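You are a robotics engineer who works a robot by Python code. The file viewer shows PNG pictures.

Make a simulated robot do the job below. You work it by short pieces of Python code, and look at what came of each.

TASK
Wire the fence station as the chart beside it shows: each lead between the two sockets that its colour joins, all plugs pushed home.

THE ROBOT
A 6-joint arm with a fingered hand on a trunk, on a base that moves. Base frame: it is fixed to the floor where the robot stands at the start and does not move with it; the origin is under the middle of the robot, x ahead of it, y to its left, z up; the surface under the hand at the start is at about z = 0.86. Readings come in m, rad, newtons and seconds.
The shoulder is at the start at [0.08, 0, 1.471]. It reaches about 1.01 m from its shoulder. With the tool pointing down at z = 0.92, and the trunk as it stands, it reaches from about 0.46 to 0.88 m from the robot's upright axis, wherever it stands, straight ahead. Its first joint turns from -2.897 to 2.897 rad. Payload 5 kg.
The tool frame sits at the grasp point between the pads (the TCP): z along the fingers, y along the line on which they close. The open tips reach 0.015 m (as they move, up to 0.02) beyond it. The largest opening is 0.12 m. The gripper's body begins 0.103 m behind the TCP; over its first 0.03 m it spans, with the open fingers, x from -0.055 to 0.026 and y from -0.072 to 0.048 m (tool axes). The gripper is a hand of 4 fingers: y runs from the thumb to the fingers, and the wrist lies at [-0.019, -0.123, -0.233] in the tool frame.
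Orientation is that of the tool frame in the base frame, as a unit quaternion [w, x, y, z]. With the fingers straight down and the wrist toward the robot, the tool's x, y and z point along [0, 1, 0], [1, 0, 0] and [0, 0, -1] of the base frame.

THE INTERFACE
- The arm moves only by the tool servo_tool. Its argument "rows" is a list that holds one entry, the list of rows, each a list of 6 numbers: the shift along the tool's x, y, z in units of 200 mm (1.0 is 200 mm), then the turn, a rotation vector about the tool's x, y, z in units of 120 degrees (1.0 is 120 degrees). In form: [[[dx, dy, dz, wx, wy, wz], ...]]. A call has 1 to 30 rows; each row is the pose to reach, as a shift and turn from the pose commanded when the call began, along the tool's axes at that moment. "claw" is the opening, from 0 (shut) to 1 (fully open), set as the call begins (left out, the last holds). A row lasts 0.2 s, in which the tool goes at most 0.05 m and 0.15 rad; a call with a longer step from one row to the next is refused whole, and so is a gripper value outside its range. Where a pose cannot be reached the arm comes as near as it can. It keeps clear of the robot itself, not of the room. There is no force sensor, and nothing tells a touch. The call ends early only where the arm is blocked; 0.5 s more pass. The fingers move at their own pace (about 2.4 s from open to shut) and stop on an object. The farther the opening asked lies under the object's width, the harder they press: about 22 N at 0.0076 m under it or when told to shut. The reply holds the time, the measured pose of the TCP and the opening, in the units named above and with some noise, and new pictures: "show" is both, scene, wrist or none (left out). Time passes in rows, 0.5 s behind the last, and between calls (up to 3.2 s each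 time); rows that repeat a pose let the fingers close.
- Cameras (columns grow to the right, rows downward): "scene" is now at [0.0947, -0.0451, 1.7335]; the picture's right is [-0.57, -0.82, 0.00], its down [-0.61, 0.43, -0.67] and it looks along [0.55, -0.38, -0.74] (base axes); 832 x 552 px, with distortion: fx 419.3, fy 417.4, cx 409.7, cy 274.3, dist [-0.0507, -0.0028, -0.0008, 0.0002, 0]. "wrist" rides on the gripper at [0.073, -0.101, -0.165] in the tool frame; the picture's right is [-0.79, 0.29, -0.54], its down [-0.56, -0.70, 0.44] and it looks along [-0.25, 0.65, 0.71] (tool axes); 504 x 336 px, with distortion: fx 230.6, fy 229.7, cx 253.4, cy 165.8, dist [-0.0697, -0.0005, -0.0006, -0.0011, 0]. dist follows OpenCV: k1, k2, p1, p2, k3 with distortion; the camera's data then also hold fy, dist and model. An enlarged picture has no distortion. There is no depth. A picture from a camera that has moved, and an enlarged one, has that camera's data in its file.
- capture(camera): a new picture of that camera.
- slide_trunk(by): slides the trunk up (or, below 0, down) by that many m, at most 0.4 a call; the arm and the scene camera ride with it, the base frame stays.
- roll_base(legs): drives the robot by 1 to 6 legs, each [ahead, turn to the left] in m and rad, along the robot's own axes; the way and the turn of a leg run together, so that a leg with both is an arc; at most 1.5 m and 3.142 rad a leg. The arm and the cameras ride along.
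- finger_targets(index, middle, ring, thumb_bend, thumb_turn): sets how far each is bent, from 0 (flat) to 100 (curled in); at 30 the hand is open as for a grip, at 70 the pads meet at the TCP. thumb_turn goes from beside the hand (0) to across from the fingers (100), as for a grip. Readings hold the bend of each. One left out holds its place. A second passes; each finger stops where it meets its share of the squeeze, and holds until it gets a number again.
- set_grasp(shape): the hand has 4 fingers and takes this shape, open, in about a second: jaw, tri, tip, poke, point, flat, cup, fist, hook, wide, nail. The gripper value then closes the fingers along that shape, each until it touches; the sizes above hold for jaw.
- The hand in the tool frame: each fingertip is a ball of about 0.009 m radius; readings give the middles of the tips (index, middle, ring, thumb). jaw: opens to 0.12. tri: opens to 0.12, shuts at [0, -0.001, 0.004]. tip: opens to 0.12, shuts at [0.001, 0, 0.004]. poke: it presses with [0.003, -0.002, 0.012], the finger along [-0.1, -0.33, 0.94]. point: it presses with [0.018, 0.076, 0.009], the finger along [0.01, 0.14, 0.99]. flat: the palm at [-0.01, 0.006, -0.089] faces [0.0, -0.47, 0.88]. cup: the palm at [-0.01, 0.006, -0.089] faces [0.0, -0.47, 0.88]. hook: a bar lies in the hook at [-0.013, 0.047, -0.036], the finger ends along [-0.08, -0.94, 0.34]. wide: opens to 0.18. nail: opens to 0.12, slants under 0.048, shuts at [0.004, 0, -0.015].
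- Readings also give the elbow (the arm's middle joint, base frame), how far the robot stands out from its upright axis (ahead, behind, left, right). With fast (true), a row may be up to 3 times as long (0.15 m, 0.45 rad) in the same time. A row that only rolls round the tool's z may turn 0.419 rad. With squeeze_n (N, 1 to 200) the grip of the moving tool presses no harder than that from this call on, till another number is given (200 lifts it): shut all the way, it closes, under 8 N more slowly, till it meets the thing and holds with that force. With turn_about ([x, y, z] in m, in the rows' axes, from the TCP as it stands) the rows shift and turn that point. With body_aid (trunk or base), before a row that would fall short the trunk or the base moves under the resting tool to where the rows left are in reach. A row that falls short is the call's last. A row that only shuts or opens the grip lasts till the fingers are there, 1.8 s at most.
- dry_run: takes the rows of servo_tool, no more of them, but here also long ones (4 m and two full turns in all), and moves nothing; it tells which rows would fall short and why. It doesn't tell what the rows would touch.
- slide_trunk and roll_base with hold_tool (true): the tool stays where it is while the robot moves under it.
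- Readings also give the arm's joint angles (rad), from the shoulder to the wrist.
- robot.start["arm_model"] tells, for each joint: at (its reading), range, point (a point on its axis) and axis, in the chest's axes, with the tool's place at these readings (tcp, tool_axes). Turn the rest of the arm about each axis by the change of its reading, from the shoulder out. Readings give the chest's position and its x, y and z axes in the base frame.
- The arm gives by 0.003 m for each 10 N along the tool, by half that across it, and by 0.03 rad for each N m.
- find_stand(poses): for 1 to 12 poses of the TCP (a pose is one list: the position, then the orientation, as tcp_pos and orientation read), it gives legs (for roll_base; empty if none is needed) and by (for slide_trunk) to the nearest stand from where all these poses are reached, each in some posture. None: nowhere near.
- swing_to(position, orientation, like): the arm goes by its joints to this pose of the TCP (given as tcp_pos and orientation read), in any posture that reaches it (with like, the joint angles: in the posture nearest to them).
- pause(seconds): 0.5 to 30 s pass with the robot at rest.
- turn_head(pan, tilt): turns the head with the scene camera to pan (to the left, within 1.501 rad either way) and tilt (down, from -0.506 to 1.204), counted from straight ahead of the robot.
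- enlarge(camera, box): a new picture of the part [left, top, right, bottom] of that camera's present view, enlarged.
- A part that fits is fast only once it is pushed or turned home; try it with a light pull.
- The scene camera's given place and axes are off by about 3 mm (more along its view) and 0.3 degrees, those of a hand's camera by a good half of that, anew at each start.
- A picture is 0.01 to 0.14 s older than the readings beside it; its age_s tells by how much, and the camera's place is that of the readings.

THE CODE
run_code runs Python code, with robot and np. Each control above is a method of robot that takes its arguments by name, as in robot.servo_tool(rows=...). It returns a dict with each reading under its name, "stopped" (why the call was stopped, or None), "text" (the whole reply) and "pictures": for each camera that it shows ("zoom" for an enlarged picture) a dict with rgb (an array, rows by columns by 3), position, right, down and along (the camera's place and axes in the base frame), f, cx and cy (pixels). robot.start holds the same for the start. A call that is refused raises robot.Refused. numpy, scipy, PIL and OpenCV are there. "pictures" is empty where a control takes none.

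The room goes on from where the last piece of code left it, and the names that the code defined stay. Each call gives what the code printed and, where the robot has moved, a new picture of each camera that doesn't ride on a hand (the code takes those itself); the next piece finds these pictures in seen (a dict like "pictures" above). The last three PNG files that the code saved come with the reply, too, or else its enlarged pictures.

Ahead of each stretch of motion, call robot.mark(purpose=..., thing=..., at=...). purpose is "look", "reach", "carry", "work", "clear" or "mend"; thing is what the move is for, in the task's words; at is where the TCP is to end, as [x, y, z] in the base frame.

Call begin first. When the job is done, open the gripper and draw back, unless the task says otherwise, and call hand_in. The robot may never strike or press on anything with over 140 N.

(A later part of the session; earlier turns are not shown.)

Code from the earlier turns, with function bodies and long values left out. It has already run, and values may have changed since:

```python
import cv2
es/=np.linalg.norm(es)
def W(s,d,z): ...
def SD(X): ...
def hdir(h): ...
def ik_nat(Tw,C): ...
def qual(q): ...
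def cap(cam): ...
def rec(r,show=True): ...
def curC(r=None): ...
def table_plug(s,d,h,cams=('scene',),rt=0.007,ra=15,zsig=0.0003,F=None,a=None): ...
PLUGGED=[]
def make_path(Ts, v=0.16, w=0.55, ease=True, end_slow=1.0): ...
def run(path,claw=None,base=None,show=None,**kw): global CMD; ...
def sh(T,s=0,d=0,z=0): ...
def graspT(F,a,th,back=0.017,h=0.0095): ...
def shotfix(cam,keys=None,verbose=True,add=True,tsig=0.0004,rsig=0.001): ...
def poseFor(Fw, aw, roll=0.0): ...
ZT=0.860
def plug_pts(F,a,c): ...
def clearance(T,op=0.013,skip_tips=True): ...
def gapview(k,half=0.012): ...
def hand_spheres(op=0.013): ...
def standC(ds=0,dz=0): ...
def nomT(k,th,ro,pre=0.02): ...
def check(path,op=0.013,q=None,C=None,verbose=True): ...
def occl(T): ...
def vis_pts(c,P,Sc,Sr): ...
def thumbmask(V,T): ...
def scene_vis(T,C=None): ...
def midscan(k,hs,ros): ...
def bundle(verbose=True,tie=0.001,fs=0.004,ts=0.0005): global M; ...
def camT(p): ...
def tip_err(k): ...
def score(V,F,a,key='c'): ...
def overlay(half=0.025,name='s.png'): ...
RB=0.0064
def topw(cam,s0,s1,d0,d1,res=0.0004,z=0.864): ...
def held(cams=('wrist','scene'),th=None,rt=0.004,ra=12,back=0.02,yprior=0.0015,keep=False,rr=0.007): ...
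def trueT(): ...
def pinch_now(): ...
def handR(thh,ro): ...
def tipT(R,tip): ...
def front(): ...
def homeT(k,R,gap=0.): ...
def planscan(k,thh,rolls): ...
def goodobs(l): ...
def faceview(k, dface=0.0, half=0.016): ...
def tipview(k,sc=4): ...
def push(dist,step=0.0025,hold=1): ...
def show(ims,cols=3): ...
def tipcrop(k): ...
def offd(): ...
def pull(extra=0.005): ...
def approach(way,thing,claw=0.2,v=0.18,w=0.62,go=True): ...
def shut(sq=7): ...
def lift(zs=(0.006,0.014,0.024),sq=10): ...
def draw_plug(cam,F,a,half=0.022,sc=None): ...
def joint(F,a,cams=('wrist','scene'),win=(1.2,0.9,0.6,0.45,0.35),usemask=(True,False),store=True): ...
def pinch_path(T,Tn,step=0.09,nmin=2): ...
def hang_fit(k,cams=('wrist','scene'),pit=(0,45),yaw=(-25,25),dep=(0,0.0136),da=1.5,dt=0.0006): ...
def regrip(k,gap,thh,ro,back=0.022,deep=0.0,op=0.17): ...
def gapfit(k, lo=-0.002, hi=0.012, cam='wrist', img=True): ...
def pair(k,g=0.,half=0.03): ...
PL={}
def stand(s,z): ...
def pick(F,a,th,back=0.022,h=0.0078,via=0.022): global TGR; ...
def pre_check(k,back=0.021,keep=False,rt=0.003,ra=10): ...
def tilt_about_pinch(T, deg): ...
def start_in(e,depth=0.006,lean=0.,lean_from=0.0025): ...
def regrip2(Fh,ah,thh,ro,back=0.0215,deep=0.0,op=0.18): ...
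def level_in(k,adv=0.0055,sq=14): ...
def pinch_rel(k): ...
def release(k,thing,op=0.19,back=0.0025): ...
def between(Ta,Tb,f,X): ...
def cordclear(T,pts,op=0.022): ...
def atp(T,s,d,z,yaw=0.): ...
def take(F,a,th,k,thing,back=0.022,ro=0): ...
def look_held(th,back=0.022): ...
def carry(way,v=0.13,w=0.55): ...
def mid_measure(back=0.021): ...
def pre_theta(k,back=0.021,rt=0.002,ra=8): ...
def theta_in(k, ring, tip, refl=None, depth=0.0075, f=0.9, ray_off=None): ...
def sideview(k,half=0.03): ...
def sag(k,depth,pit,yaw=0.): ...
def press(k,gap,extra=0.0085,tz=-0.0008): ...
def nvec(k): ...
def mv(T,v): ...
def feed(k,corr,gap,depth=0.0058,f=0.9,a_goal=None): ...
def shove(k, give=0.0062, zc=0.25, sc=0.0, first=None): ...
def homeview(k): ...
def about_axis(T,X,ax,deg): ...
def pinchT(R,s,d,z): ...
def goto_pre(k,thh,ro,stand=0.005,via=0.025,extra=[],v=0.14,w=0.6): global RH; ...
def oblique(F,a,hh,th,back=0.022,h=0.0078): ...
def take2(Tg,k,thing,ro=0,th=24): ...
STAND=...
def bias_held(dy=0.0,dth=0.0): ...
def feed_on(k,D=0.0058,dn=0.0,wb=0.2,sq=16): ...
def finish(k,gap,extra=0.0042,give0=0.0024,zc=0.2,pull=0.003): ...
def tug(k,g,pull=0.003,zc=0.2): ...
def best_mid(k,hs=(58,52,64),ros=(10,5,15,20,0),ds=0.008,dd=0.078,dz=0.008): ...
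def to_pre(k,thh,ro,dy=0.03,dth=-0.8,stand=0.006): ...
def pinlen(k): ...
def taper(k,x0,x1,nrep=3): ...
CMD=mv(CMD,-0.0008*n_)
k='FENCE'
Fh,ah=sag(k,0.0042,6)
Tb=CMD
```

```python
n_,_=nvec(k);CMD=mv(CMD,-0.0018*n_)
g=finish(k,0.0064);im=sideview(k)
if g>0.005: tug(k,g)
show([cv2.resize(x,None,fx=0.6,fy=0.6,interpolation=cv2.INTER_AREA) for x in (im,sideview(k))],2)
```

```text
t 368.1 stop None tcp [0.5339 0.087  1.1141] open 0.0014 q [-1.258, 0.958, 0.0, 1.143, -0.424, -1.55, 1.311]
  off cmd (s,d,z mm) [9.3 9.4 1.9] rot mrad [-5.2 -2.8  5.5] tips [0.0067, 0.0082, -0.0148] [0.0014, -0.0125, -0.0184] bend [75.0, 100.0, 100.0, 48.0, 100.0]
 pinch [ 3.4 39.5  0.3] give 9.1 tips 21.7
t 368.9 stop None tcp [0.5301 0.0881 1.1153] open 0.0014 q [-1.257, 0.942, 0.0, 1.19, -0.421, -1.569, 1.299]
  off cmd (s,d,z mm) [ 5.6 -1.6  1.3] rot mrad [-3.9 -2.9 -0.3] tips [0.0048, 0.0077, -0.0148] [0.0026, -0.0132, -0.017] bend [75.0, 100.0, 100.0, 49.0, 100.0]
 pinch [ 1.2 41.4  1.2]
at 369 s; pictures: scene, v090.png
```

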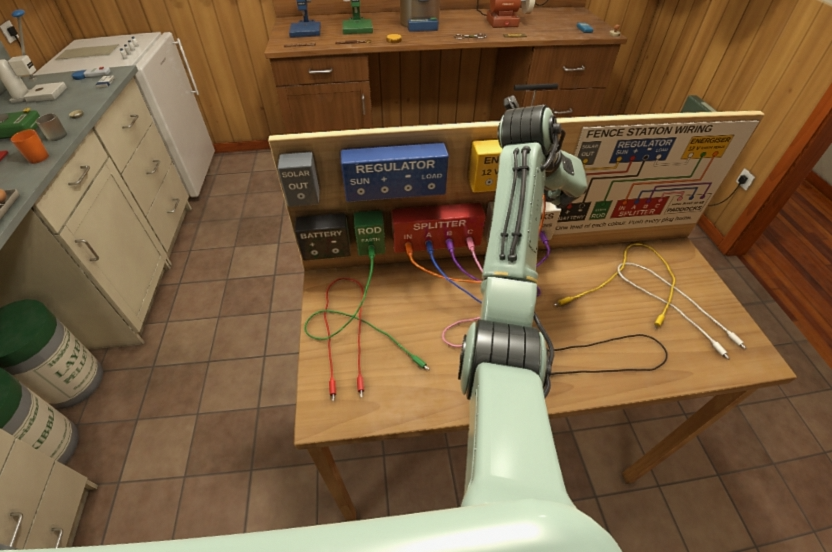

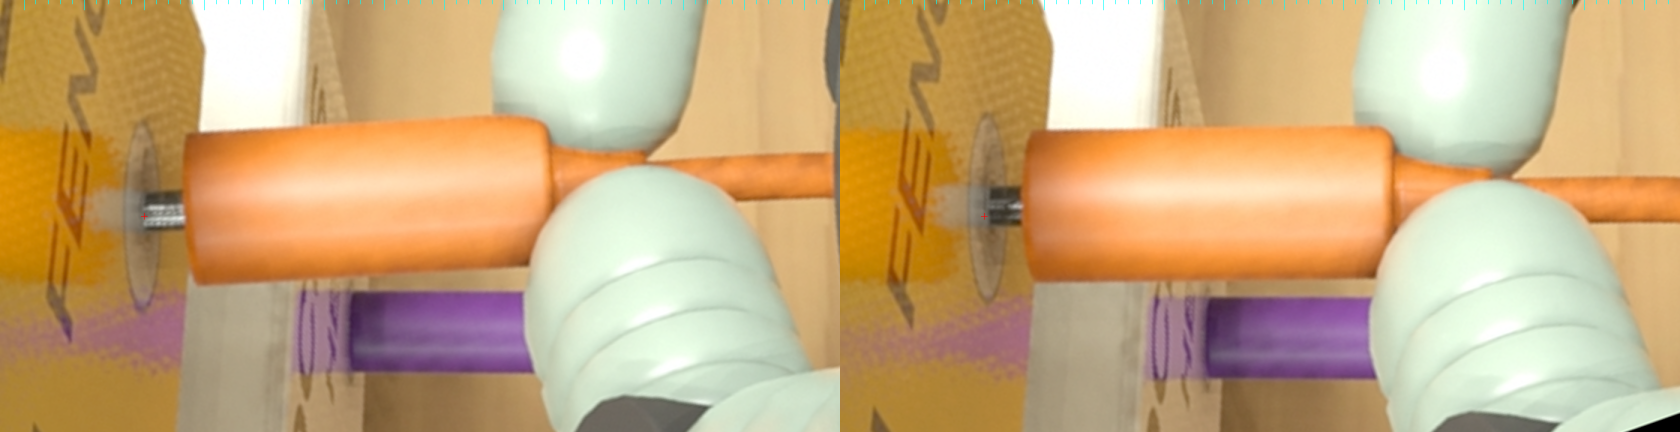

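```python
Tb=CMD
r=run([sh(Tb,d=-x*1e-3,s=s*1e-3,z=z*1e-3) for x,s,z in((2.5,-0.4,-0.2),(5,-1.8,-0.6),(7.3,-2.7,-0.9),(9.3,-3.1,-1.0),(11,-3.7,-1.2))],base=CMD)
print(pinch_now(),np.round(pinch_rel(k)*1e3,1))
show([sideview(k)],1)
```

```text
t 370.3 stop None tcp [0.5296 0.0841 1.1141] open 0.0013 q [-1.264, 0.958, 0.0, 1.148, -0.428, -1.553, 1.316]
  off cmd (s,d,z mm) [8.7 5.4 1.3] rot mrad [-2.2 -1.1  2. ] tips [0.0048, 0.0077, -0.0148] [0.0026, -0.0132, -0.017] bend [75.0, 100.0, 100.0, 49.0, 100.0]
(array([ 0.0037,  0.0003, -0.0159]), array([0.1041, 0.9891, 0.1041]), np.float64(0.0211303099835284)) [-0.4 36.7  0.7]
at 370 s; pictures: scene, v091.png
```

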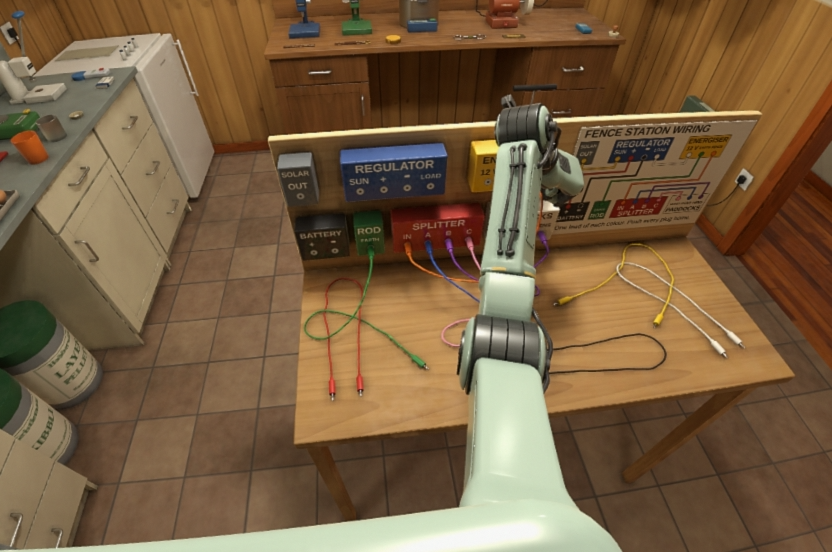

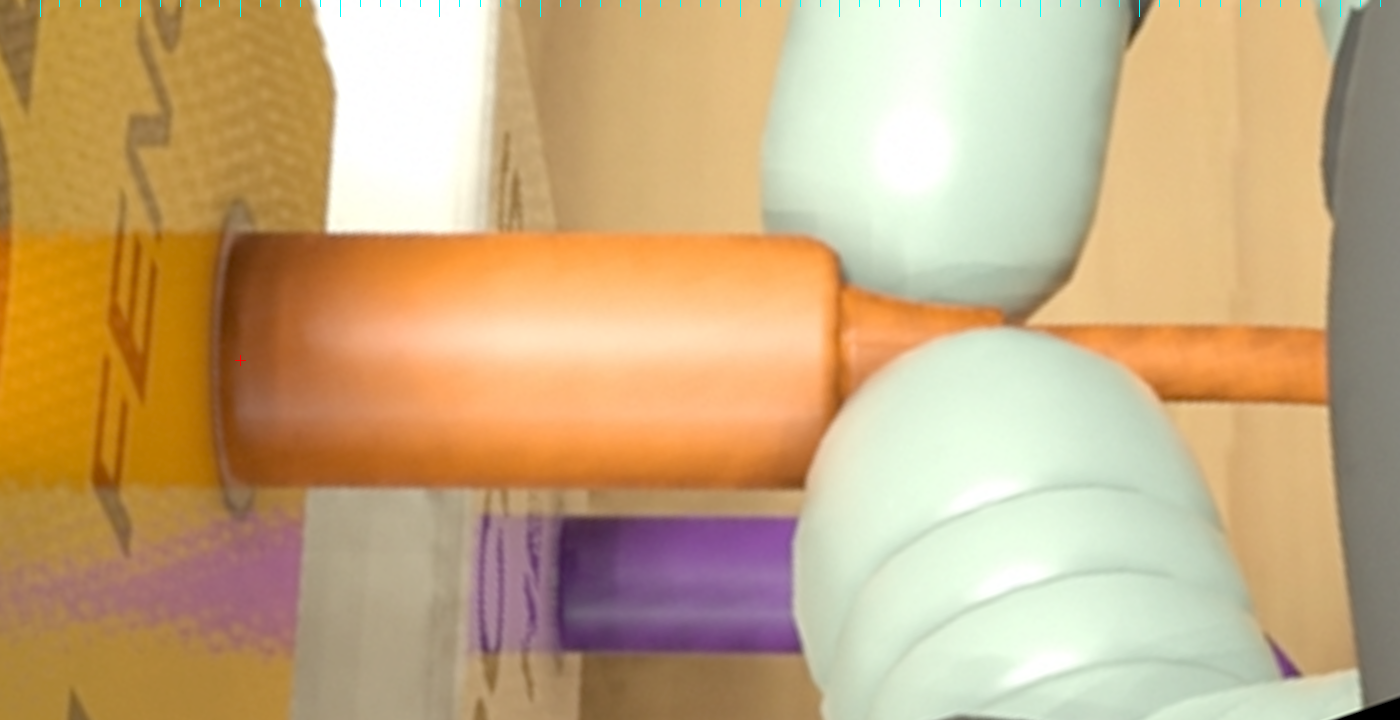

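```python
def finish(k,gap,extra=0.0036,give0=0.003,zc=0.2,sc=0.42,dn=0.):
    e0=pinch_rel(k);Tb=mv(CMD,dn*nvec(k)[0]);D=gap+extra;n=int(np.ceil(D/0.0026))
    run([sh(Tb,d=-D*i/n,z=-zc*extra*(i/n)**2,s=-sc*extra*(0.4*i/n+0.6*(i/n)**3)) for i in range(1,n+1)],base=CMD);e1=pinch_rel(k);g=give0+D-(e0-e1)[1]
    print(' pinch',np.round(e1*1e3,1),'give %.1f'%(g*1e3),'tips %.1f'%(pinch_now()[2]*1e3));return g
def tug(k,g,pull=0.003,zc=0.2,sc=0.42):
    Tb=CMD;D=g+pull;run([sh(Tb,d=D*f,z=zc*min(D*f,g),s=sc*min(D*f,g)) for f in(0.35,0.7,1)],base=CMD);print(' pinch',np.round(pinch_rel(k)*1e3,1))
tug(k,0.0055)
im=sideview(k)
shotfix('scene',add=False,verbose=False)
Fg,ag,ims=table_plug(0,0,0,F=PL['G2'][0],a=PL['G2'][1]);PL['G2']=(Fg,ag)
show([cv2.resize(im,None,fx=0.6,fy=0.6,interpolation=cv2.INTER_AREA),topw('scene',-0.02,0.40,0.03,0.42,res=0.0006)],2)
planscan2=lambda k,thh,rolls:[print(thh,ro,'cam',np.round(SD(nomT(k,thh,ro)[:3,:3]@[.077,-.111,-.176]+nomT(k,thh,ro)[:3,3]),3),clearance(nomT(k,thh,ro),0.022),'%.2f %.2f'%(qual(ik_nat(nomT(k,thh,ro),curC())),qual(ik_nat(nomT(k,thh,ro,0.045),curC())))) for ro in rolls]
PLUGGED.append(k)
planscan2('EARTH',152,(-15,-22,-28));planscan2('EARTH',135,(-15,-22,-28))
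```

```text
t 371.1 stop None tcp [0.5296 0.0847 1.1149] open 0.0009 q [-1.26, 0.949, 0.0, 1.175, -0.422, -1.566, 1.302]
  off cmd (s,d,z mm) [ 6.4 -2.5  1. ] rot mrad [-1.5 -3.1 -1.8] tips [0.0048, 0.0077, -0.0148] [0.0025, -0.0132, -0.0171] bend [75.0, 100.0, 100.0, 49.0, 100.0]
 pinch [-1.3 38.6  1.7]
plug mid [0.2567 0.3006 0.8664] head -140.4 pitch 0.5 score 23.6 ['27:0.01 11:0.04 6:0.12 4:0.05 4:-0.12 0:0.00']
152 -15 cam [0.561 0.21  1.262] {'table': (0.2551, 2), 'board': (0.0345, 7), 'box': (-0.011, 7), 'plug': (0.0032, 11)} -1.00 0.33
152 -22 cam [0.545 0.21  1.271] {'table': (0.2507, 2), 'board': (0.0345, 7), 'box': (-0.011, 7), 'plug': (0.0089, 11)} 0.19 0.30
152 -28 cam [0.53  0.21  1.277] {'table': (0.247, 2), 'board': (0.0345, 7), 'box': (-0.011, 7), 'plug': (0.0138, 11)} 0.34 0.29
135 -15 cam [0.573 0.235 1.218] {'table': (0.2541, 2), 'board': (0.0481, 7), 'box': (0.0021, 7), 'plug': (0.0014, 11)} 0.45 0.37
135 -22 cam [0.562 0.235 1.229] {'table': (0.2497, 2), 'board': (0.0481, 7), 'box': (0.0021, 7), 'plug': (0.0072, 11)} 0.43 0.36
135 -28 cam [0.551 0.235 1.237] {'table': (0.2461, 2), 'board': (0.0481, 7), 'box': (0.0021, 7), 'plug': (0.012, 11)} 0.43 0.35
at 371 s; pictures: scene, v092.png
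```

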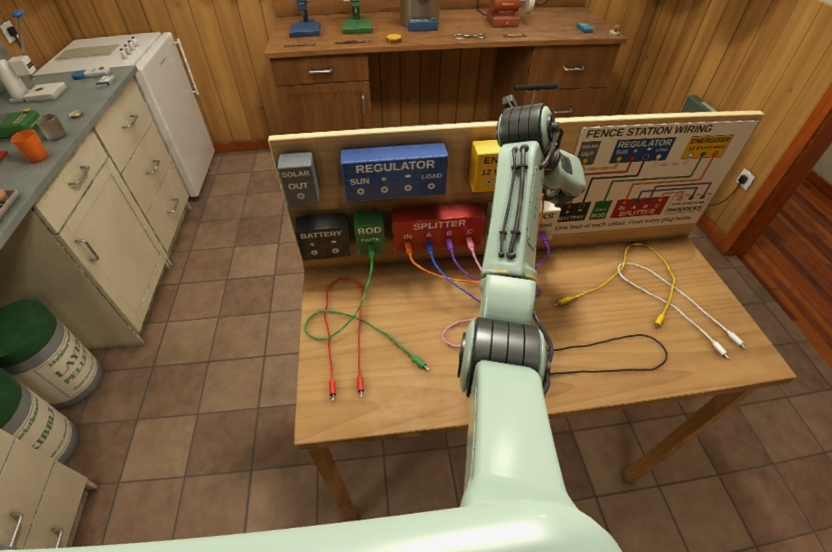

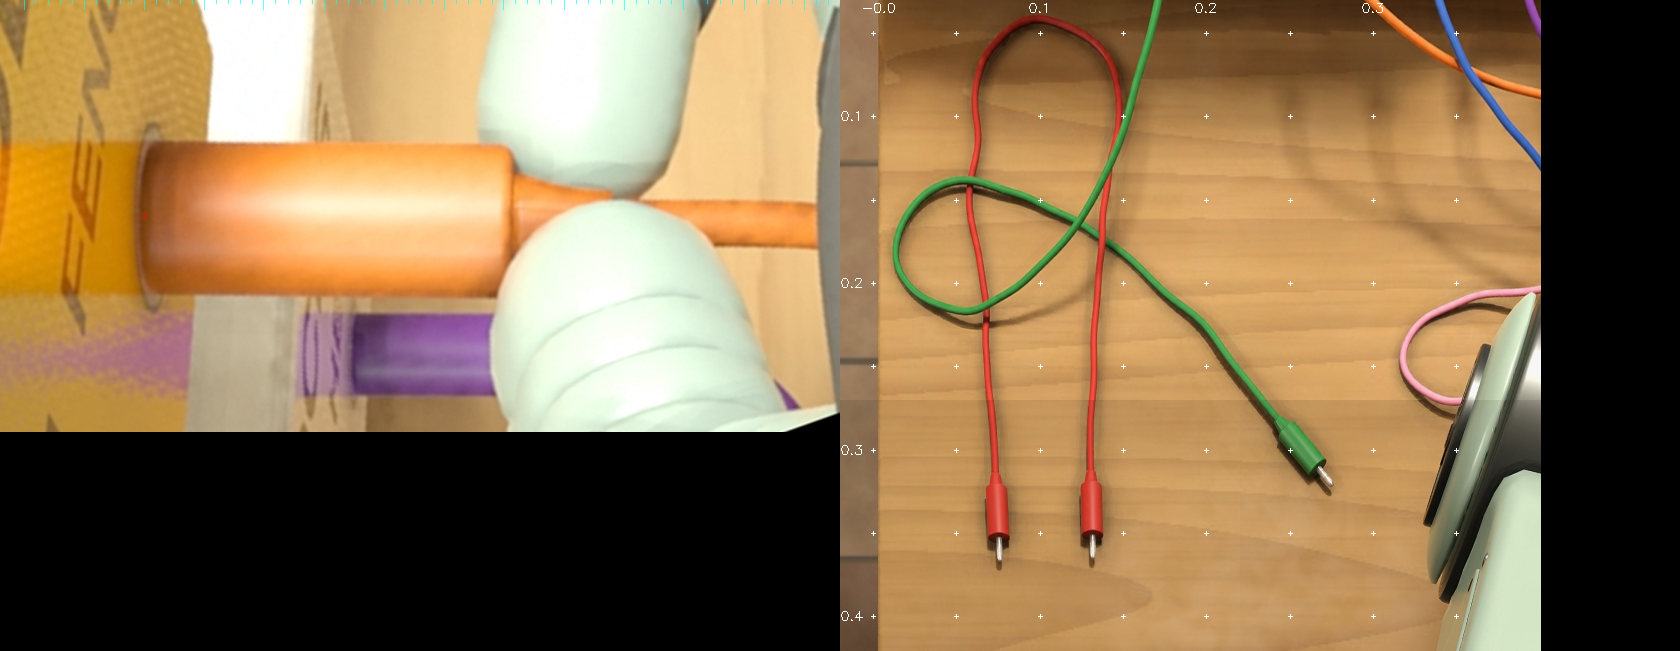

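```python
for n,(s,d,h) in dict(R1=(.074,.339,-177),R2=(.131,.337,-178),K1=(.499,.307,89),K2=(.499,.363,89)).items():
    F,a,ims=table_plug(s,d,h);PL[n]=(F,a)
SH0=SD(curC()[:3,:3]@[0.08,0,0]+curC()[:3,3])
def table(P,ss=(0.0,0.1,0.2,0.3,0.4,0.5,0.6),zs=(1.34,1.39,1.44,1.49)):
    for n,Ts in P.items():
        Ts=Ts if isinstance(Ts,list) else [Ts]
        print('%-14s'%n,' | '.join(' '.join(('%3d'%(100*v) if (v:=min(qual(ik_nat(T,stand(s,z))) for T in Ts))>0 else '  .') for s in ss) for z in zs))
hv=lambda T:[T,sh(T,z=0.033)]
ins=lambda k,th,ro:[nomT(k,th,ro,0.036 if th<90 else 0.024),nomT(k,th,ro,0.05)]
table({'R2 th165':hv(oblique(*PL['R2'],165,24)),'R2 ph-162':hv(oblique(*PL['R2'],-162,150)),'R1 th165':hv(oblique(*PL['R1'],165,24)),'R1 ph-162':hv(oblique(*PL['R1'],-162,150)),
 'G2 ph-128':hv(oblique(*PL['G2'],-128,150)),'EARTH ph-25':ins('EARTH',152,-25)+ins('EARTH',135,-25),'K1':hv(graspT(*PL['K1'],24)),'K2':hv(graspT(*PL['K2'],24)),
 'R+ th0':ins('R+',24,0),'R+ th-18':ins('R+',24,-18),'R+ ph0':ins('R+',152,0),'R- th0':ins('R-',24,0),'R- th20':ins('R-',24,20),'B- th0':ins('B-',24,0),'B+ th-18':ins('B+',24,-18),'B+ ph-22':ins('B+',152,-22)})
```

```text
plug mid [0.0746 0.3388 0.8663] head -177.0 pitch 0.5 score 26.8 ['28:-0.08 13:-0.02 6:0.02 6:-0.04 2:-0.30 1:0.09']
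plug mid [0.1309 0.3372 0.8663] head -178.6 pitch 0.6 score 25.6 ['28:-0.05 13:0.04 6:0.00 6:0.01 0:0.00 2:-0.13']
plug mid [0.5022 0.3033 0.8664] head 68.8 pitch -0.1 score 4.7 ['0:0.00 0:0.00 0:0.00 5:-0.05 3:0.07 0:0.00']
plug mid [0.4859 0.3551 0.8664] head 52.3 pitch 0.0 score 2.5 ['4:0.00 0:0.00 0:0.00 0:0.00 0:0.00 0:0.00']
R2 th165         .   .   .   5  18  33  51 |   .   .   3  14  28  43  27 |   8   7  14  25  38  43   . |   .  21  26  37  38   .   .
R2 ph-162        .   .   .   .   .   .   . |   2   .   .   .   .   .   . |  11   0   .   .   .   .   . |  22  11   5   .   .   .   .
R1 th165         .   .   0  12  26  43  20 |   .   .   9  21  36  49   . |   6  10  19  32  47  19   . |   .  23  31  44  24   .   .
R1 ph-162        .   .   .   .   .   .   . |   .   .   .   .   .   .   . |   4   .   .   .   .   .   . |  15   6   6   .   .   .   .
G2 ph-128       43  31  19   9   2   1   2 |  54  41  28  18  11  10   . |  65  51  38  27  21  22   . |  76  61  48  37  31   .   .
EARTH ph-25      .   .  19  14  10  11  15 |   .   .  19  20  17  18  23 |   .   .  12  28  25  27  31 |   .   .   .  38  35  36  41
K1              38  55  51  51  54  49  49 |   .  66  62  63  67  59  59 |   .  61  73  76  79  71  70 |   .  34  81  88  92  84  84
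K2              63  56  54  47  35  32  36 |  74  68  67  57  46  42  46 |  64  80  80  69  58  54  58 |  39  88  93  82  71  68  72
R+ th0          26  18  12   8   9   .   . |  33  25  18  15  15   .   . |  42  32  26  22  22   .   . |  51  41  34  29  30   .   .
R+ th-18        43  32  24  18  16   .   . |  49  38  29  22  21   .   . |  56  44  35  28   .   .   . |  63  51  41  34   .   .   .
R+ ph0           .  19  21  25  33  44  44 |   .  25  27  32  40  51  41 |   .  32  34  39  48  59  35 |   .  32  41  47  56  55  22
R- th0          31  21  14  10   8  12   . |  39  29  21  16  14  18   . |  47  37  29  23  21  22   . |  56  45  37  31  29   .   .
R- th20         18   9   2   0   1   6  14 |  26  16  10   7   8  13  11 |  35  25  19  16  16  21   . |  45  35  29  26  26  31   .
B- th0          41  34  31  27   .   .   . |  51  44  40   .   .   .   . |  61  54  35   .   .   .   . |  50  39   .   .   .   .   .
B+ th-18        45  37   .   .   .   .   . |  52  36   .   .   .   .   . |  40   .   .   .   .   .   . |   .   .   .   .   .   .   .
B+ ph-22        37  40  46  46   .   .   . |  48  51  57  34   .   .   . |  47  52  43  11   .   .   . |  26  33  20   .   .   .   .
at 371 s; pictures: 3243_zoom.png, 3245_zoom.png, 3247_zoom.png
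```

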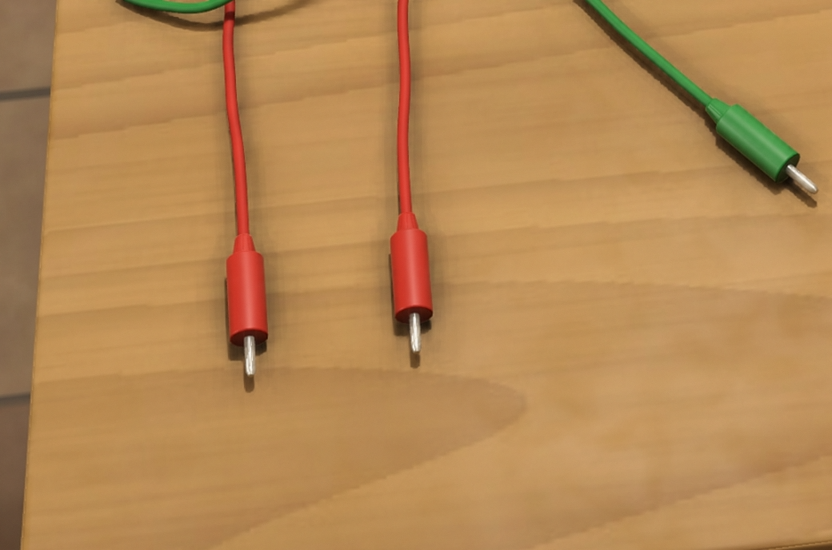

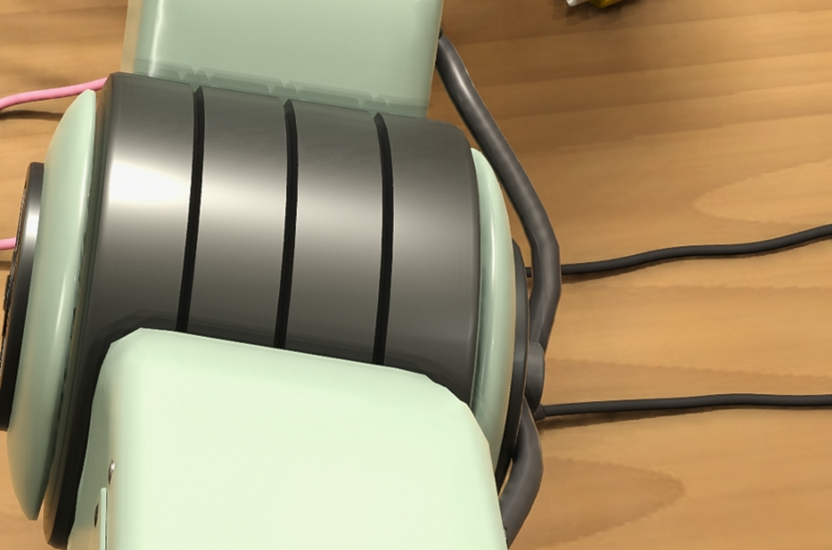

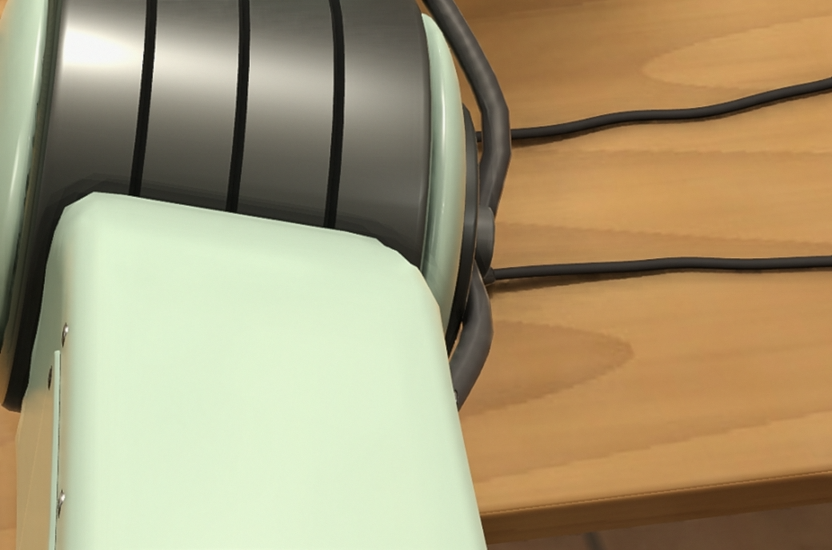

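```python
for n,(s,d,h) in dict(K1=(.499,.307,89),K2=(.499,.363,89)).items(): PL[n]=(W(s,d,ZT+RB)+0.015*hdir(h),hdir(h))
T0_,T1_=release('FENCE','orange lead plug in FENCE',op=0.17,back=0.0015)
T1_=sh(T1_,d=0.008)
path=make_path([T0_,T1_],v=0.12);ok,q=check(path,0.022)
if ok:
    run(path,base=T0_)
    r=robot.slide_trunk(by=0.055);rec(r);STAND+=1
    SH0=SD(curC()[:3,:3]@[0.08,0,0]+curC()[:3,3]);print(SH0)
    F,a=PL['R2'];Th=sh(oblique(F,a,164,23),z=0.033);T=trueT()
    way=[T,between(T,Th,0.3,W(.44,.22,1.15)),between(T,Th,0.75,W(.22,.32,1.0)),Th]
    ok=approach(way,'red lead, first plug',claw=0.195)
    if ok:
        shotfix('scene',add=False)
        F2,a2,ims=table_plug(0,0,0,cams=('wrist',),rt=0.004,ra=8,F=F,a=a);show(ims,2)
```

```text
t 372.0 stop None tcp [0.5294 0.0849 1.1153] open 0.0215 q [-1.262, 0.951, 0.0, 1.171, -0.422, -1.562, 1.302]
  off cmd (s,d,z mm) [ 6.2 -0.8  1.4] rot mrad [-2.8 -1.  -4.2] tips [0.0041, 0.0209, -0.0148] [0.0029, -0.0195, -0.0177] bend [72.0, 94.0, 95.0, 48.0, 100.0]
rows 3 ik err 0.0001 margin 0.35 elbow 1.20 step 0.07 forearm 0.248 q [-1.25  0.93  1.3  -0.42 -1.65  1.26] {'table': (0.2689, 2, 0), 'board': (0.0788, 0, 0), 'box': (0.0328, 0, 0), 'plug': (0.0056, 0, 0)}
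t 372.8 stop None tcp [0.5313 0.1093 1.1385] open 0.0214 q [-1.246, 0.923, 0.0, 1.302, -0.415, -1.649, 1.25]
  off cmd (s,d,z mm) [3.8 1.8 0.6] rot mrad [-0.3 -0.9 -3.6] tips [0.0041, 0.0209, -0.0148] [0.0029, -0.0195, -0.0177] bend [72.0, 93.0, 95.0, 48.0, 100.0]
t 374.1 stop None tcp [0.5308 0.1095 1.1917] open 0.0214 q [-1.248, 0.923, 0.0, 1.3, -0.415, -1.651, 1.251]
[0.2217 0.8325 1.4441]
rows 26 ik err 0.0001 margin 0.17 elbow 1.14 step 0.12 forearm 0.161 q [-1.47  0.51  1.14  0.73 -1.82 -1.13] {'table': (0.0358, 2, 25), 'board': (0.1002, 0, 0), 'box': (0.0545, 0, 0), 'plug': (0.0665, 0, 0)}
t 379.7 stop None tcp [0.1294 0.3334 0.8882] open 0.0228 q [-1.471, 0.51, 0.0, 1.134, 0.74, -1.833, -1.129]
  off cmd (s,d,z mm) [-1.4 -0.2  3.8] rot mrad [-3.7  4.9 -5.6] tips [0.0042, 0.0209, -0.0153] [0.0034, -0.0208, -0.0173] bend [72.0, 93.0, 95.0, 48.0, 100.0]
 fix scene ['OUT', 'SUN', 'R+', 'R-', 'LOAD', 'B+', 'B-', '12V', 'EARTH'] [ 0.07  0.05 -0.09  0.09 -0.09  0.22] rms 0.05
plug mid [0.1297 0.3374 0.8663] head -177.5 pitch -0.2 score 15.5 ['16:-0.08 16:0.05 0:0.00 6:-0.01 0:0.00 0:0.00']
at 380 s; pictures: scene, v093.png
```

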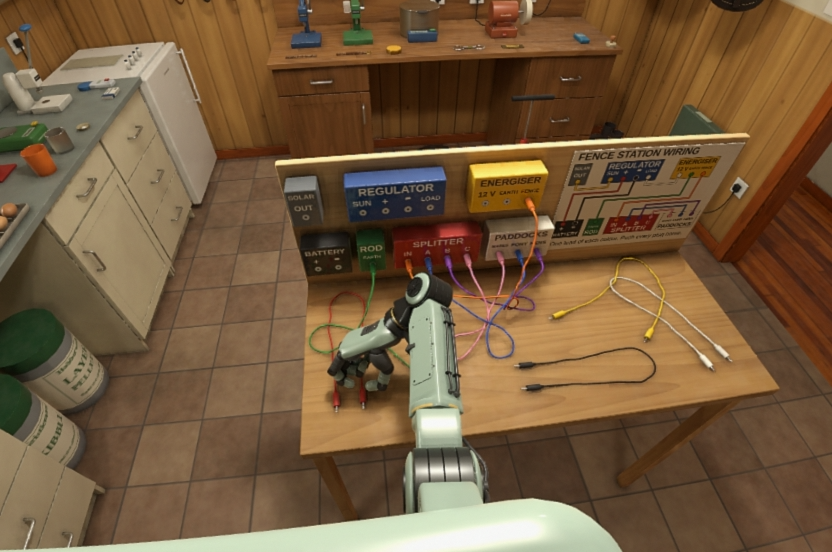

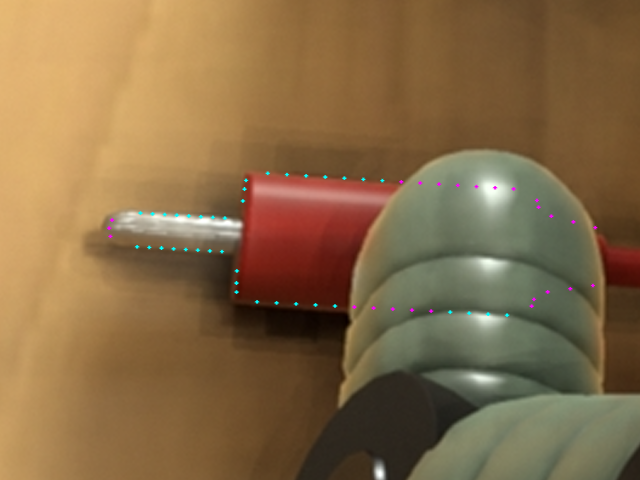

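```python
k='R+'
ok=take2(oblique(F2,a2,167,24,back=0.023),k,'red lead, first plug',ro=0)
print(ok)
if ok: look_held(24)
```

```text
rows 5 ik err 0.0000 margin 0.18 elbow 0.95 step 0.07 forearm 0.126 q [-1.48  0.56  0.95  0.71 -1.76 -1.25] {'table': (0.0028, 2, 4), 'board': (0.1875, 17, 4), 'box': (0.1424, 17, 4), 'plug': (0.1224, 17, 4)}
t 381.1 stop None tcp [0.1287 0.3326 0.8545] open 0.0235 q [-1.482, 0.55, 0.0, 0.962, 0.714, -1.761, -1.246]
  off cmd (s,d,z mm) [-0.8 -0.5  3.1] rot mrad [ -2.9 -11.5   0.8] tips [0.0042, 0.0209, -0.0153] [0.0042, -0.0203, -0.0166] bend [72.0, 93.0, 95.0, 48.0, 100.0]
 pinch height 10.6
t 382.2 stop None tcp [0.1288 0.3327 0.8543] open 0.0104 q [-1.484, 0.552, 0.0, 0.958, 0.71, -1.763, -1.246]
  tips [0.0056, 0.0121, -0.0152] [0.0044, -0.0172, -0.017] bend [74.0, 93.0, 95.0, 48.0, 100.0]
 tips apart 29.4
t 383.2 stop None tcp [0.1291 0.3331 0.8764] open 0.0057 q [-1.482, 0.538, 0.0, 1.047, 0.721, -1.819, -1.194]
  off cmd (s,d,z mm) [-0.4 -0.   1. ] rot mrad [-0.2 -8.1  1.4] tips [0.0048, 0.01, -0.0144] [0.0034, -0.0159, -0.0174] bend [75.0, 99.0, 100.0, 48.0, 100.0]
True
 held tip [35.7 -3.8  3.4] a [ 0.905 -0.128  0.406] theta 24.2 front 23.4 off axis [-1.8  0.9  4.3] a.y -0.031 tips 26.1 ['16:-0.00 16:-0.04 4:-0.05 6:-0.02 2:-0.05 3:0.02']
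at 383 s; pictures: scene, v094.png
```

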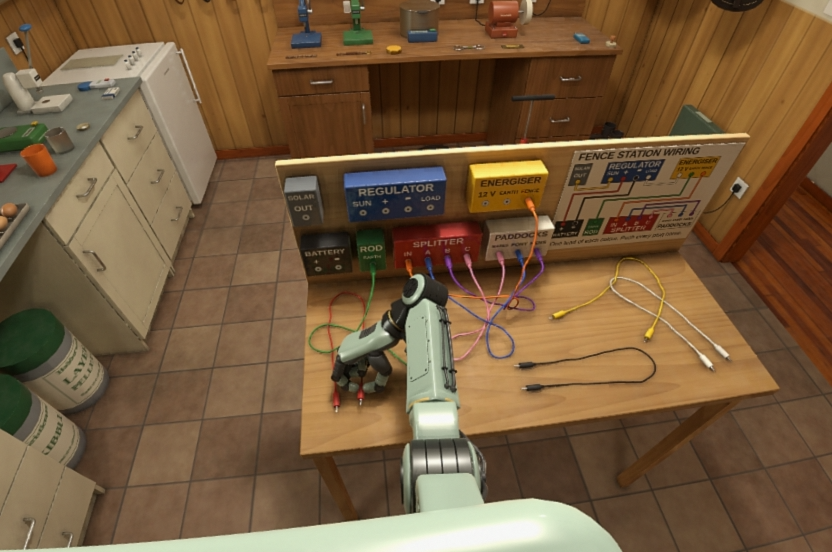

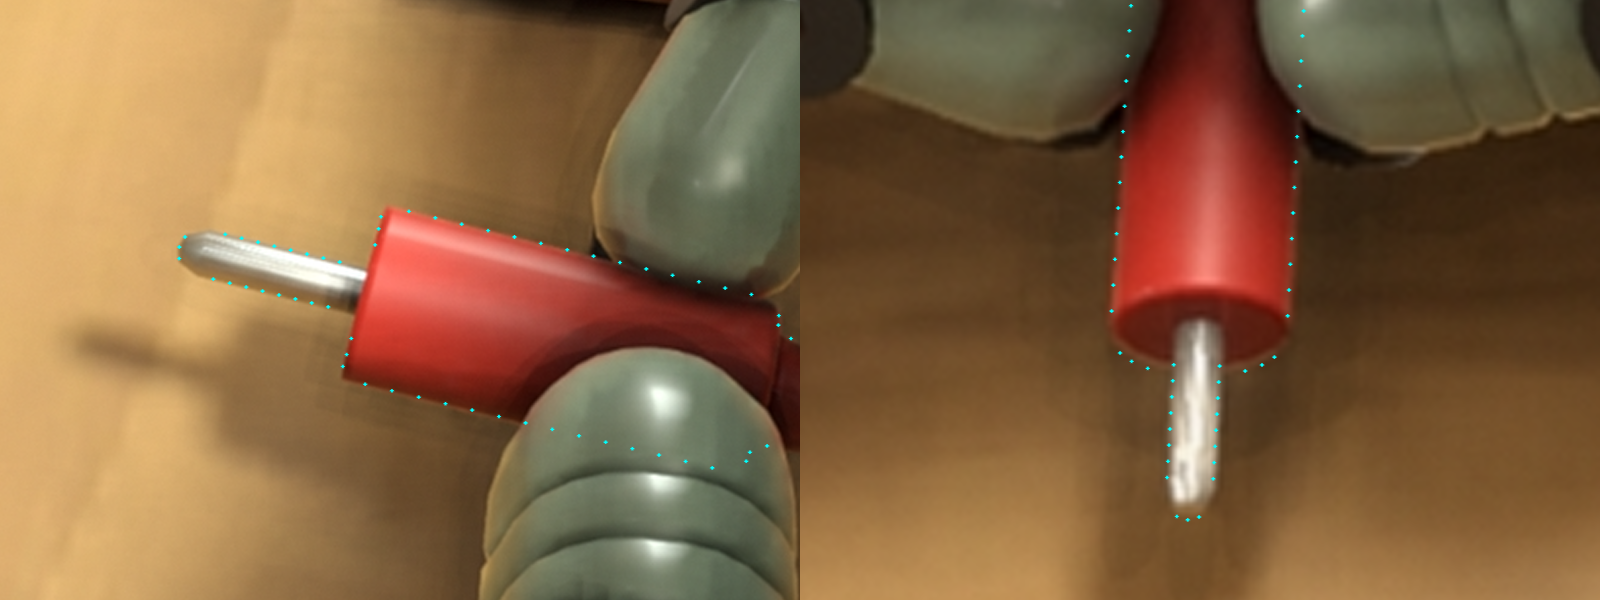

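```python
SCAM=cap('scene')['position'];Tm=best_mid(k)
E1=poseFor(W(.16,.31,.95),hdir(145),0);E2=poseFor(W(.215,.21,1.075),hdir(92),3)
if Tm is not None:
    robot.mark(purpose='carry',thing='red lead, first plug, to REGULATOR +',at=nomT(k,24,0)[:3,3].tolist())
    if carry([E1,E2,Tm],v=0.14,w=0.6): F,a=mid_measure(0.022)
```

```text
mid [64.    15.     0.005 32.348  0.234]
rows 20 ik err 0.0000 margin 0.19 elbow 1.06 step 0.12 forearm 0.153 q [-1.45  0.73  1.55  0.1  -1.77  0.68] {'table': (0.0285, 2, 0), 'board': (0.0796, 3, 19), 'box': (0.0336, 3, 19), 'plug': (0.1148, 9, 5)}
t 387.7 stop None tcp [0.2399 0.1414 1.1274] open 0.0052 q [-1.452, 0.731, 0.0, 1.555, 0.098, -1.775, 0.681]
  off cmd (s,d,z mm) [-1.   1.2  0. ] rot mrad [ 0.1 -0.  -3.4] tips [0.0048, 0.01, -0.0144] [0.004, -0.0152, -0.0169] bend [75.0, 100.0, 100.0, 48.0, 100.0]
 held tip [36.7 -2.1  2.2] a [ 0.922 -0.074  0.381] theta 22.4 front 23.1 off axis [-1.6  0.3  3.9] a.y -0.007 tips 25.3 ['13:-0.01 16:0.02 4:0.01 6:-0.02 2:-0.04 3:0.05']
 held tip [36.8 -2.5  1.4] a [ 0.929 -0.086  0.359] theta 21.1 front 22.9 off axis [-1.5  0.3  4. ] ['15:-0.03 16:0.00 5:-0.05 6:-0.04 2:-0.15 3:0.08', '4:0.00 8:0.09 3:0.01 5:-0.08 2:-0.13 3:0.14']
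at 388 s; pictures: scene, v095.png
```

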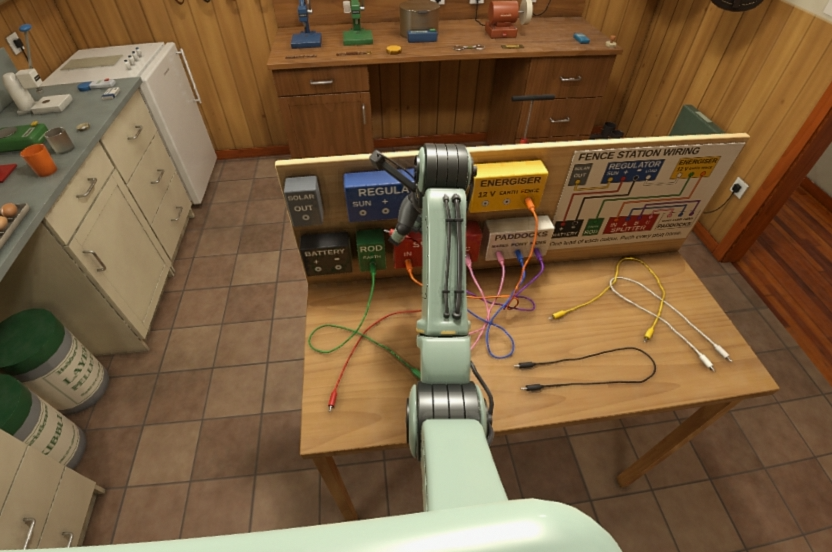

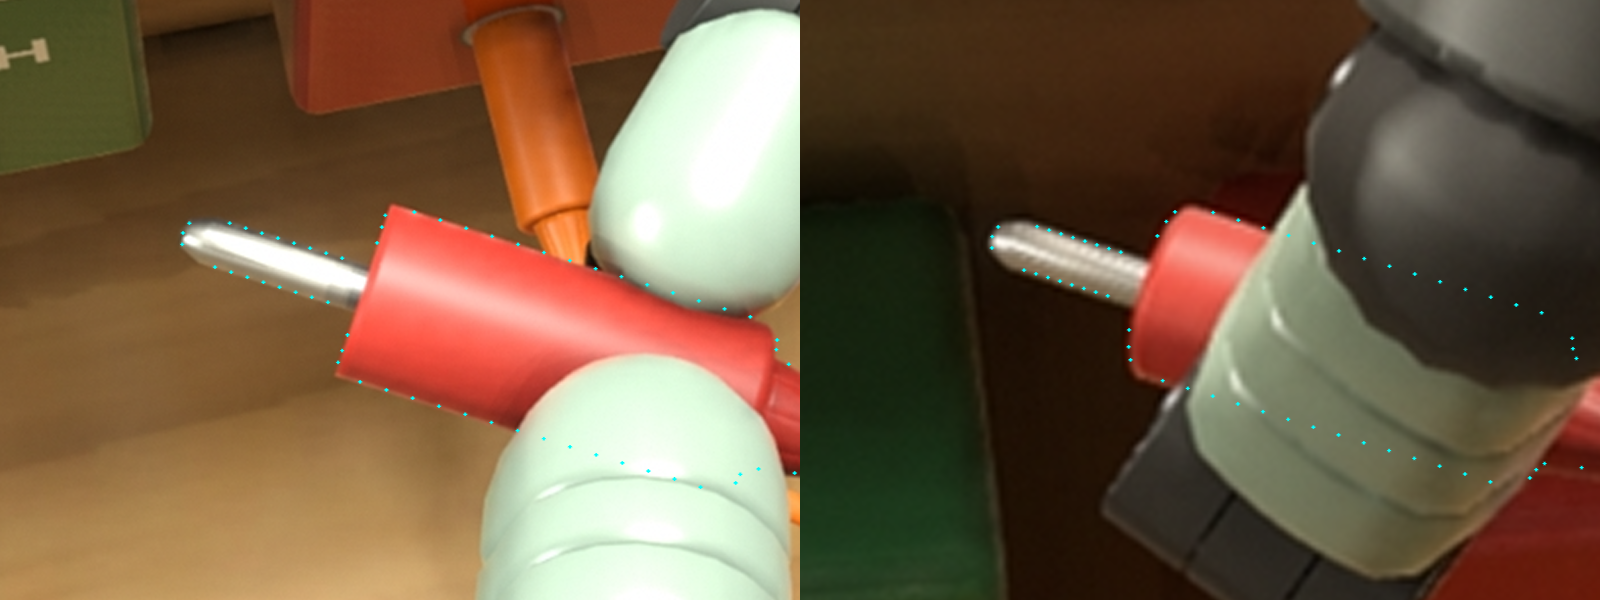

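```python
ok=to_pre(k,24,0,dy=0.02,dth=-0.8)
if ok: e=pre_theta(k,0.022)
```

```text
rows 14 ik err 0.0000 margin 0.21 elbow 1.19 step 0.12 forearm 0.236 q [-1.78  0.85  1.19 -0.75 -1.76  1.73] {'table': (0.2676, 2, 11), 'board': (0.0793, 11, 13), 'box': (0.0333, 11, 13), 'plug': (0.1497, 1, 13)}
t 390.8 stop None tcp [0.2181 0.0889 1.1162] open 0.0041 q [-1.777, 0.852, 0.0, 1.176, -0.747, -1.759, 1.733]
  off cmd (s,d,z mm) [ 2.7 -1.4 -0. ] rot mrad [-2.9 -1.  -2. ] tips [0.0058, 0.0102, -0.0143] [0.003, -0.0152, -0.0152] bend [75.0, 100.0, 100.0, 48.0, 100.0]
 fix wrist ['SUN', 'R+', 'R-'] [ 0.   -0.01 -0.05  0.04  0.41 -0.4 ] rms 0.02
 held tip [37.7 -1.2  1.6] a [ 0.938 -0.036  0.343] theta 20.1 front 23.4 off axis [-1.4 -0.4  3.7] a.y 0.079 tips 25.6 ['16:-0.08 15:0.08 4:-0.08 6:-0.02 1:-0.20 3:-0.02']
 tip - socket (s,d,z) mm [-0.41  2.22 -1.45] axis: right 1.8 up 3.9 deg
 tipview: 25 px/mm; graze 8.8 deg; n [0.86 0.51] ray [ 0.51 -0.85]
at 391 s; pictures: scene, v096.png
```

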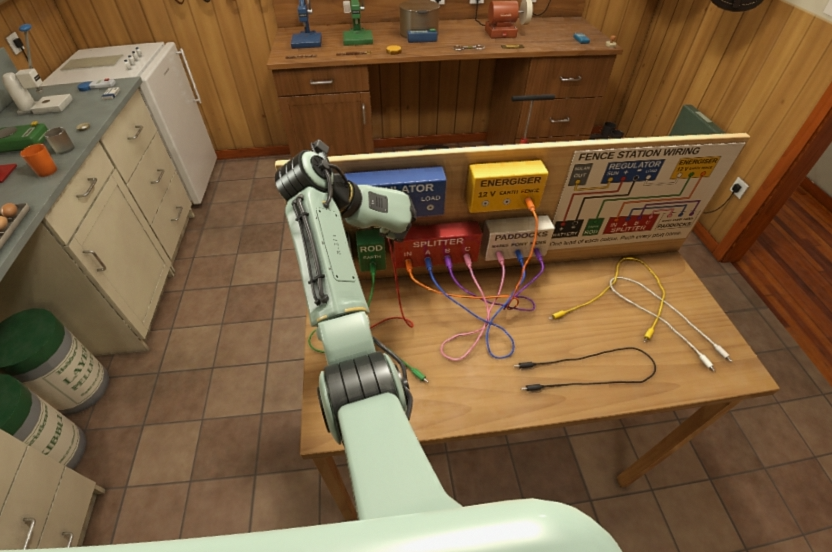

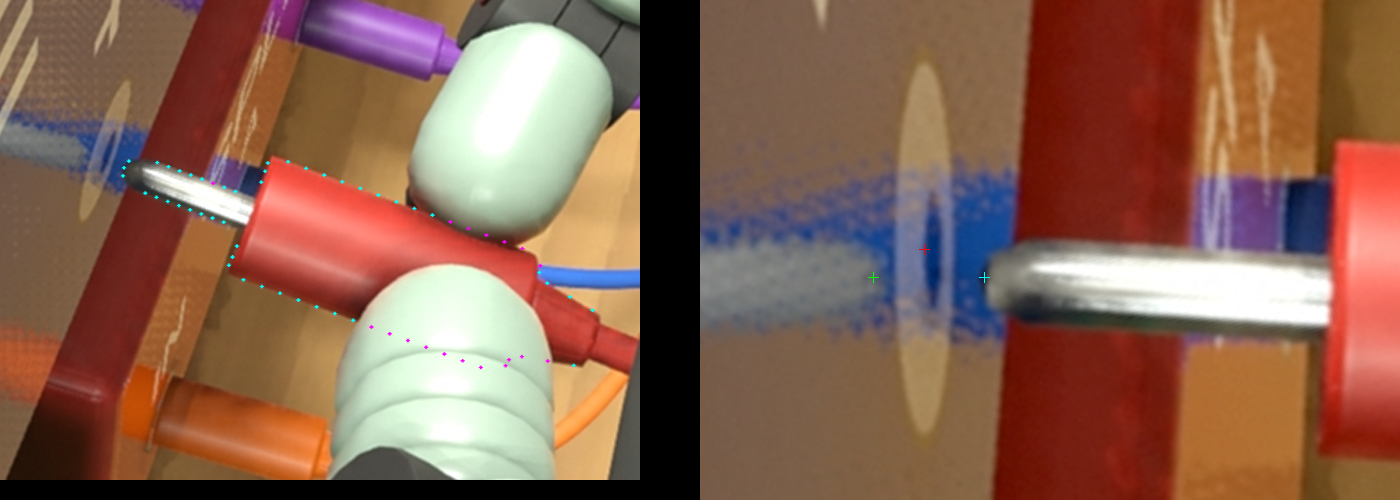

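```python
ok=theta_in(k,(224,249),(285,279),ray_off=0.0007,depth=0.0028,f=0.7)
show([sideview(k)],1)
```

```text
lateral -1.20 along ray 0.70 gap 2.33
rows 5 ik err 0.0001 margin 0.23 elbow 1.13 step 0.03 forearm 0.283 q [-1.77  0.88  1.13 -0.73 -1.77  1.69] {'table': (0.2695, 2, 0), 'board': (0.0745, 11, 4), 'box': (0.0285, 11, 4), 'plug': (0.1514, 0, 0)}
t 392.2 stop None tcp [0.2199 0.0835 1.1181] open 0.0041 q [-1.766, 0.89, 0.0, 1.124, -0.728, -1.77, 1.698]
  off cmd (s,d,z mm) [ 3.  -2.2 -1. ] rot mrad [ 3.1 -4.7  6.4] tips [0.0058, 0.0102, -0.0143] [0.003, -0.0152, -0.0152] bend [75.0, 99.0, 100.0, 48.0, 100.0]
at 392 s; pictures: scene, v097.png
```

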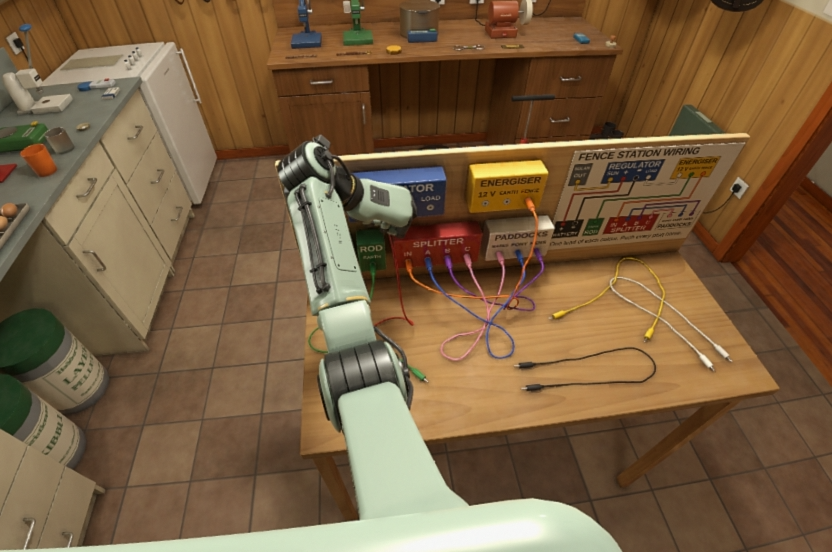

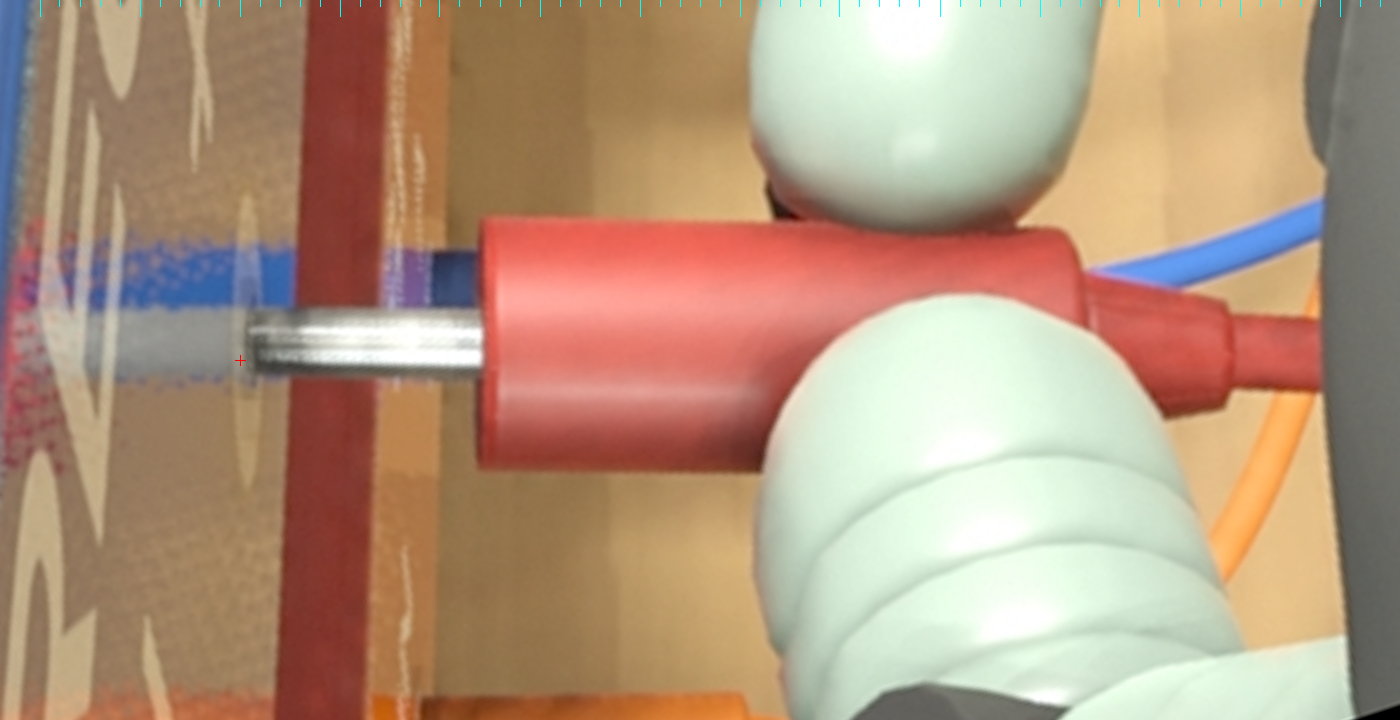

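```python
r=feed_on(k,0.0062,wb=0.05);print(pinch_now())
show([sideview(k)],1)
```

```text
t 393.6 stop None tcp [0.2197 0.0784 1.1193] open 0.0037 q [-1.765, 0.906, 0.0, 1.089, -0.726, -1.754, 1.709]
  off cmd (s,d,z mm) [ 2.8 -1.2  0.5] rot mrad [ 3.7 -2.7  4.5] tips [0.0043, 0.0104, -0.0142] [0.0028, -0.0153, -0.0169] bend [75.0, 100.0, 100.0, 48.0, 100.0]
(array([ 0.0036,  0.0006, -0.0155]), array([0.0579, 0.9929, 0.1043]), np.float64(0.025884937705159733))
at 394 s; pictures: scene, v098.png
```

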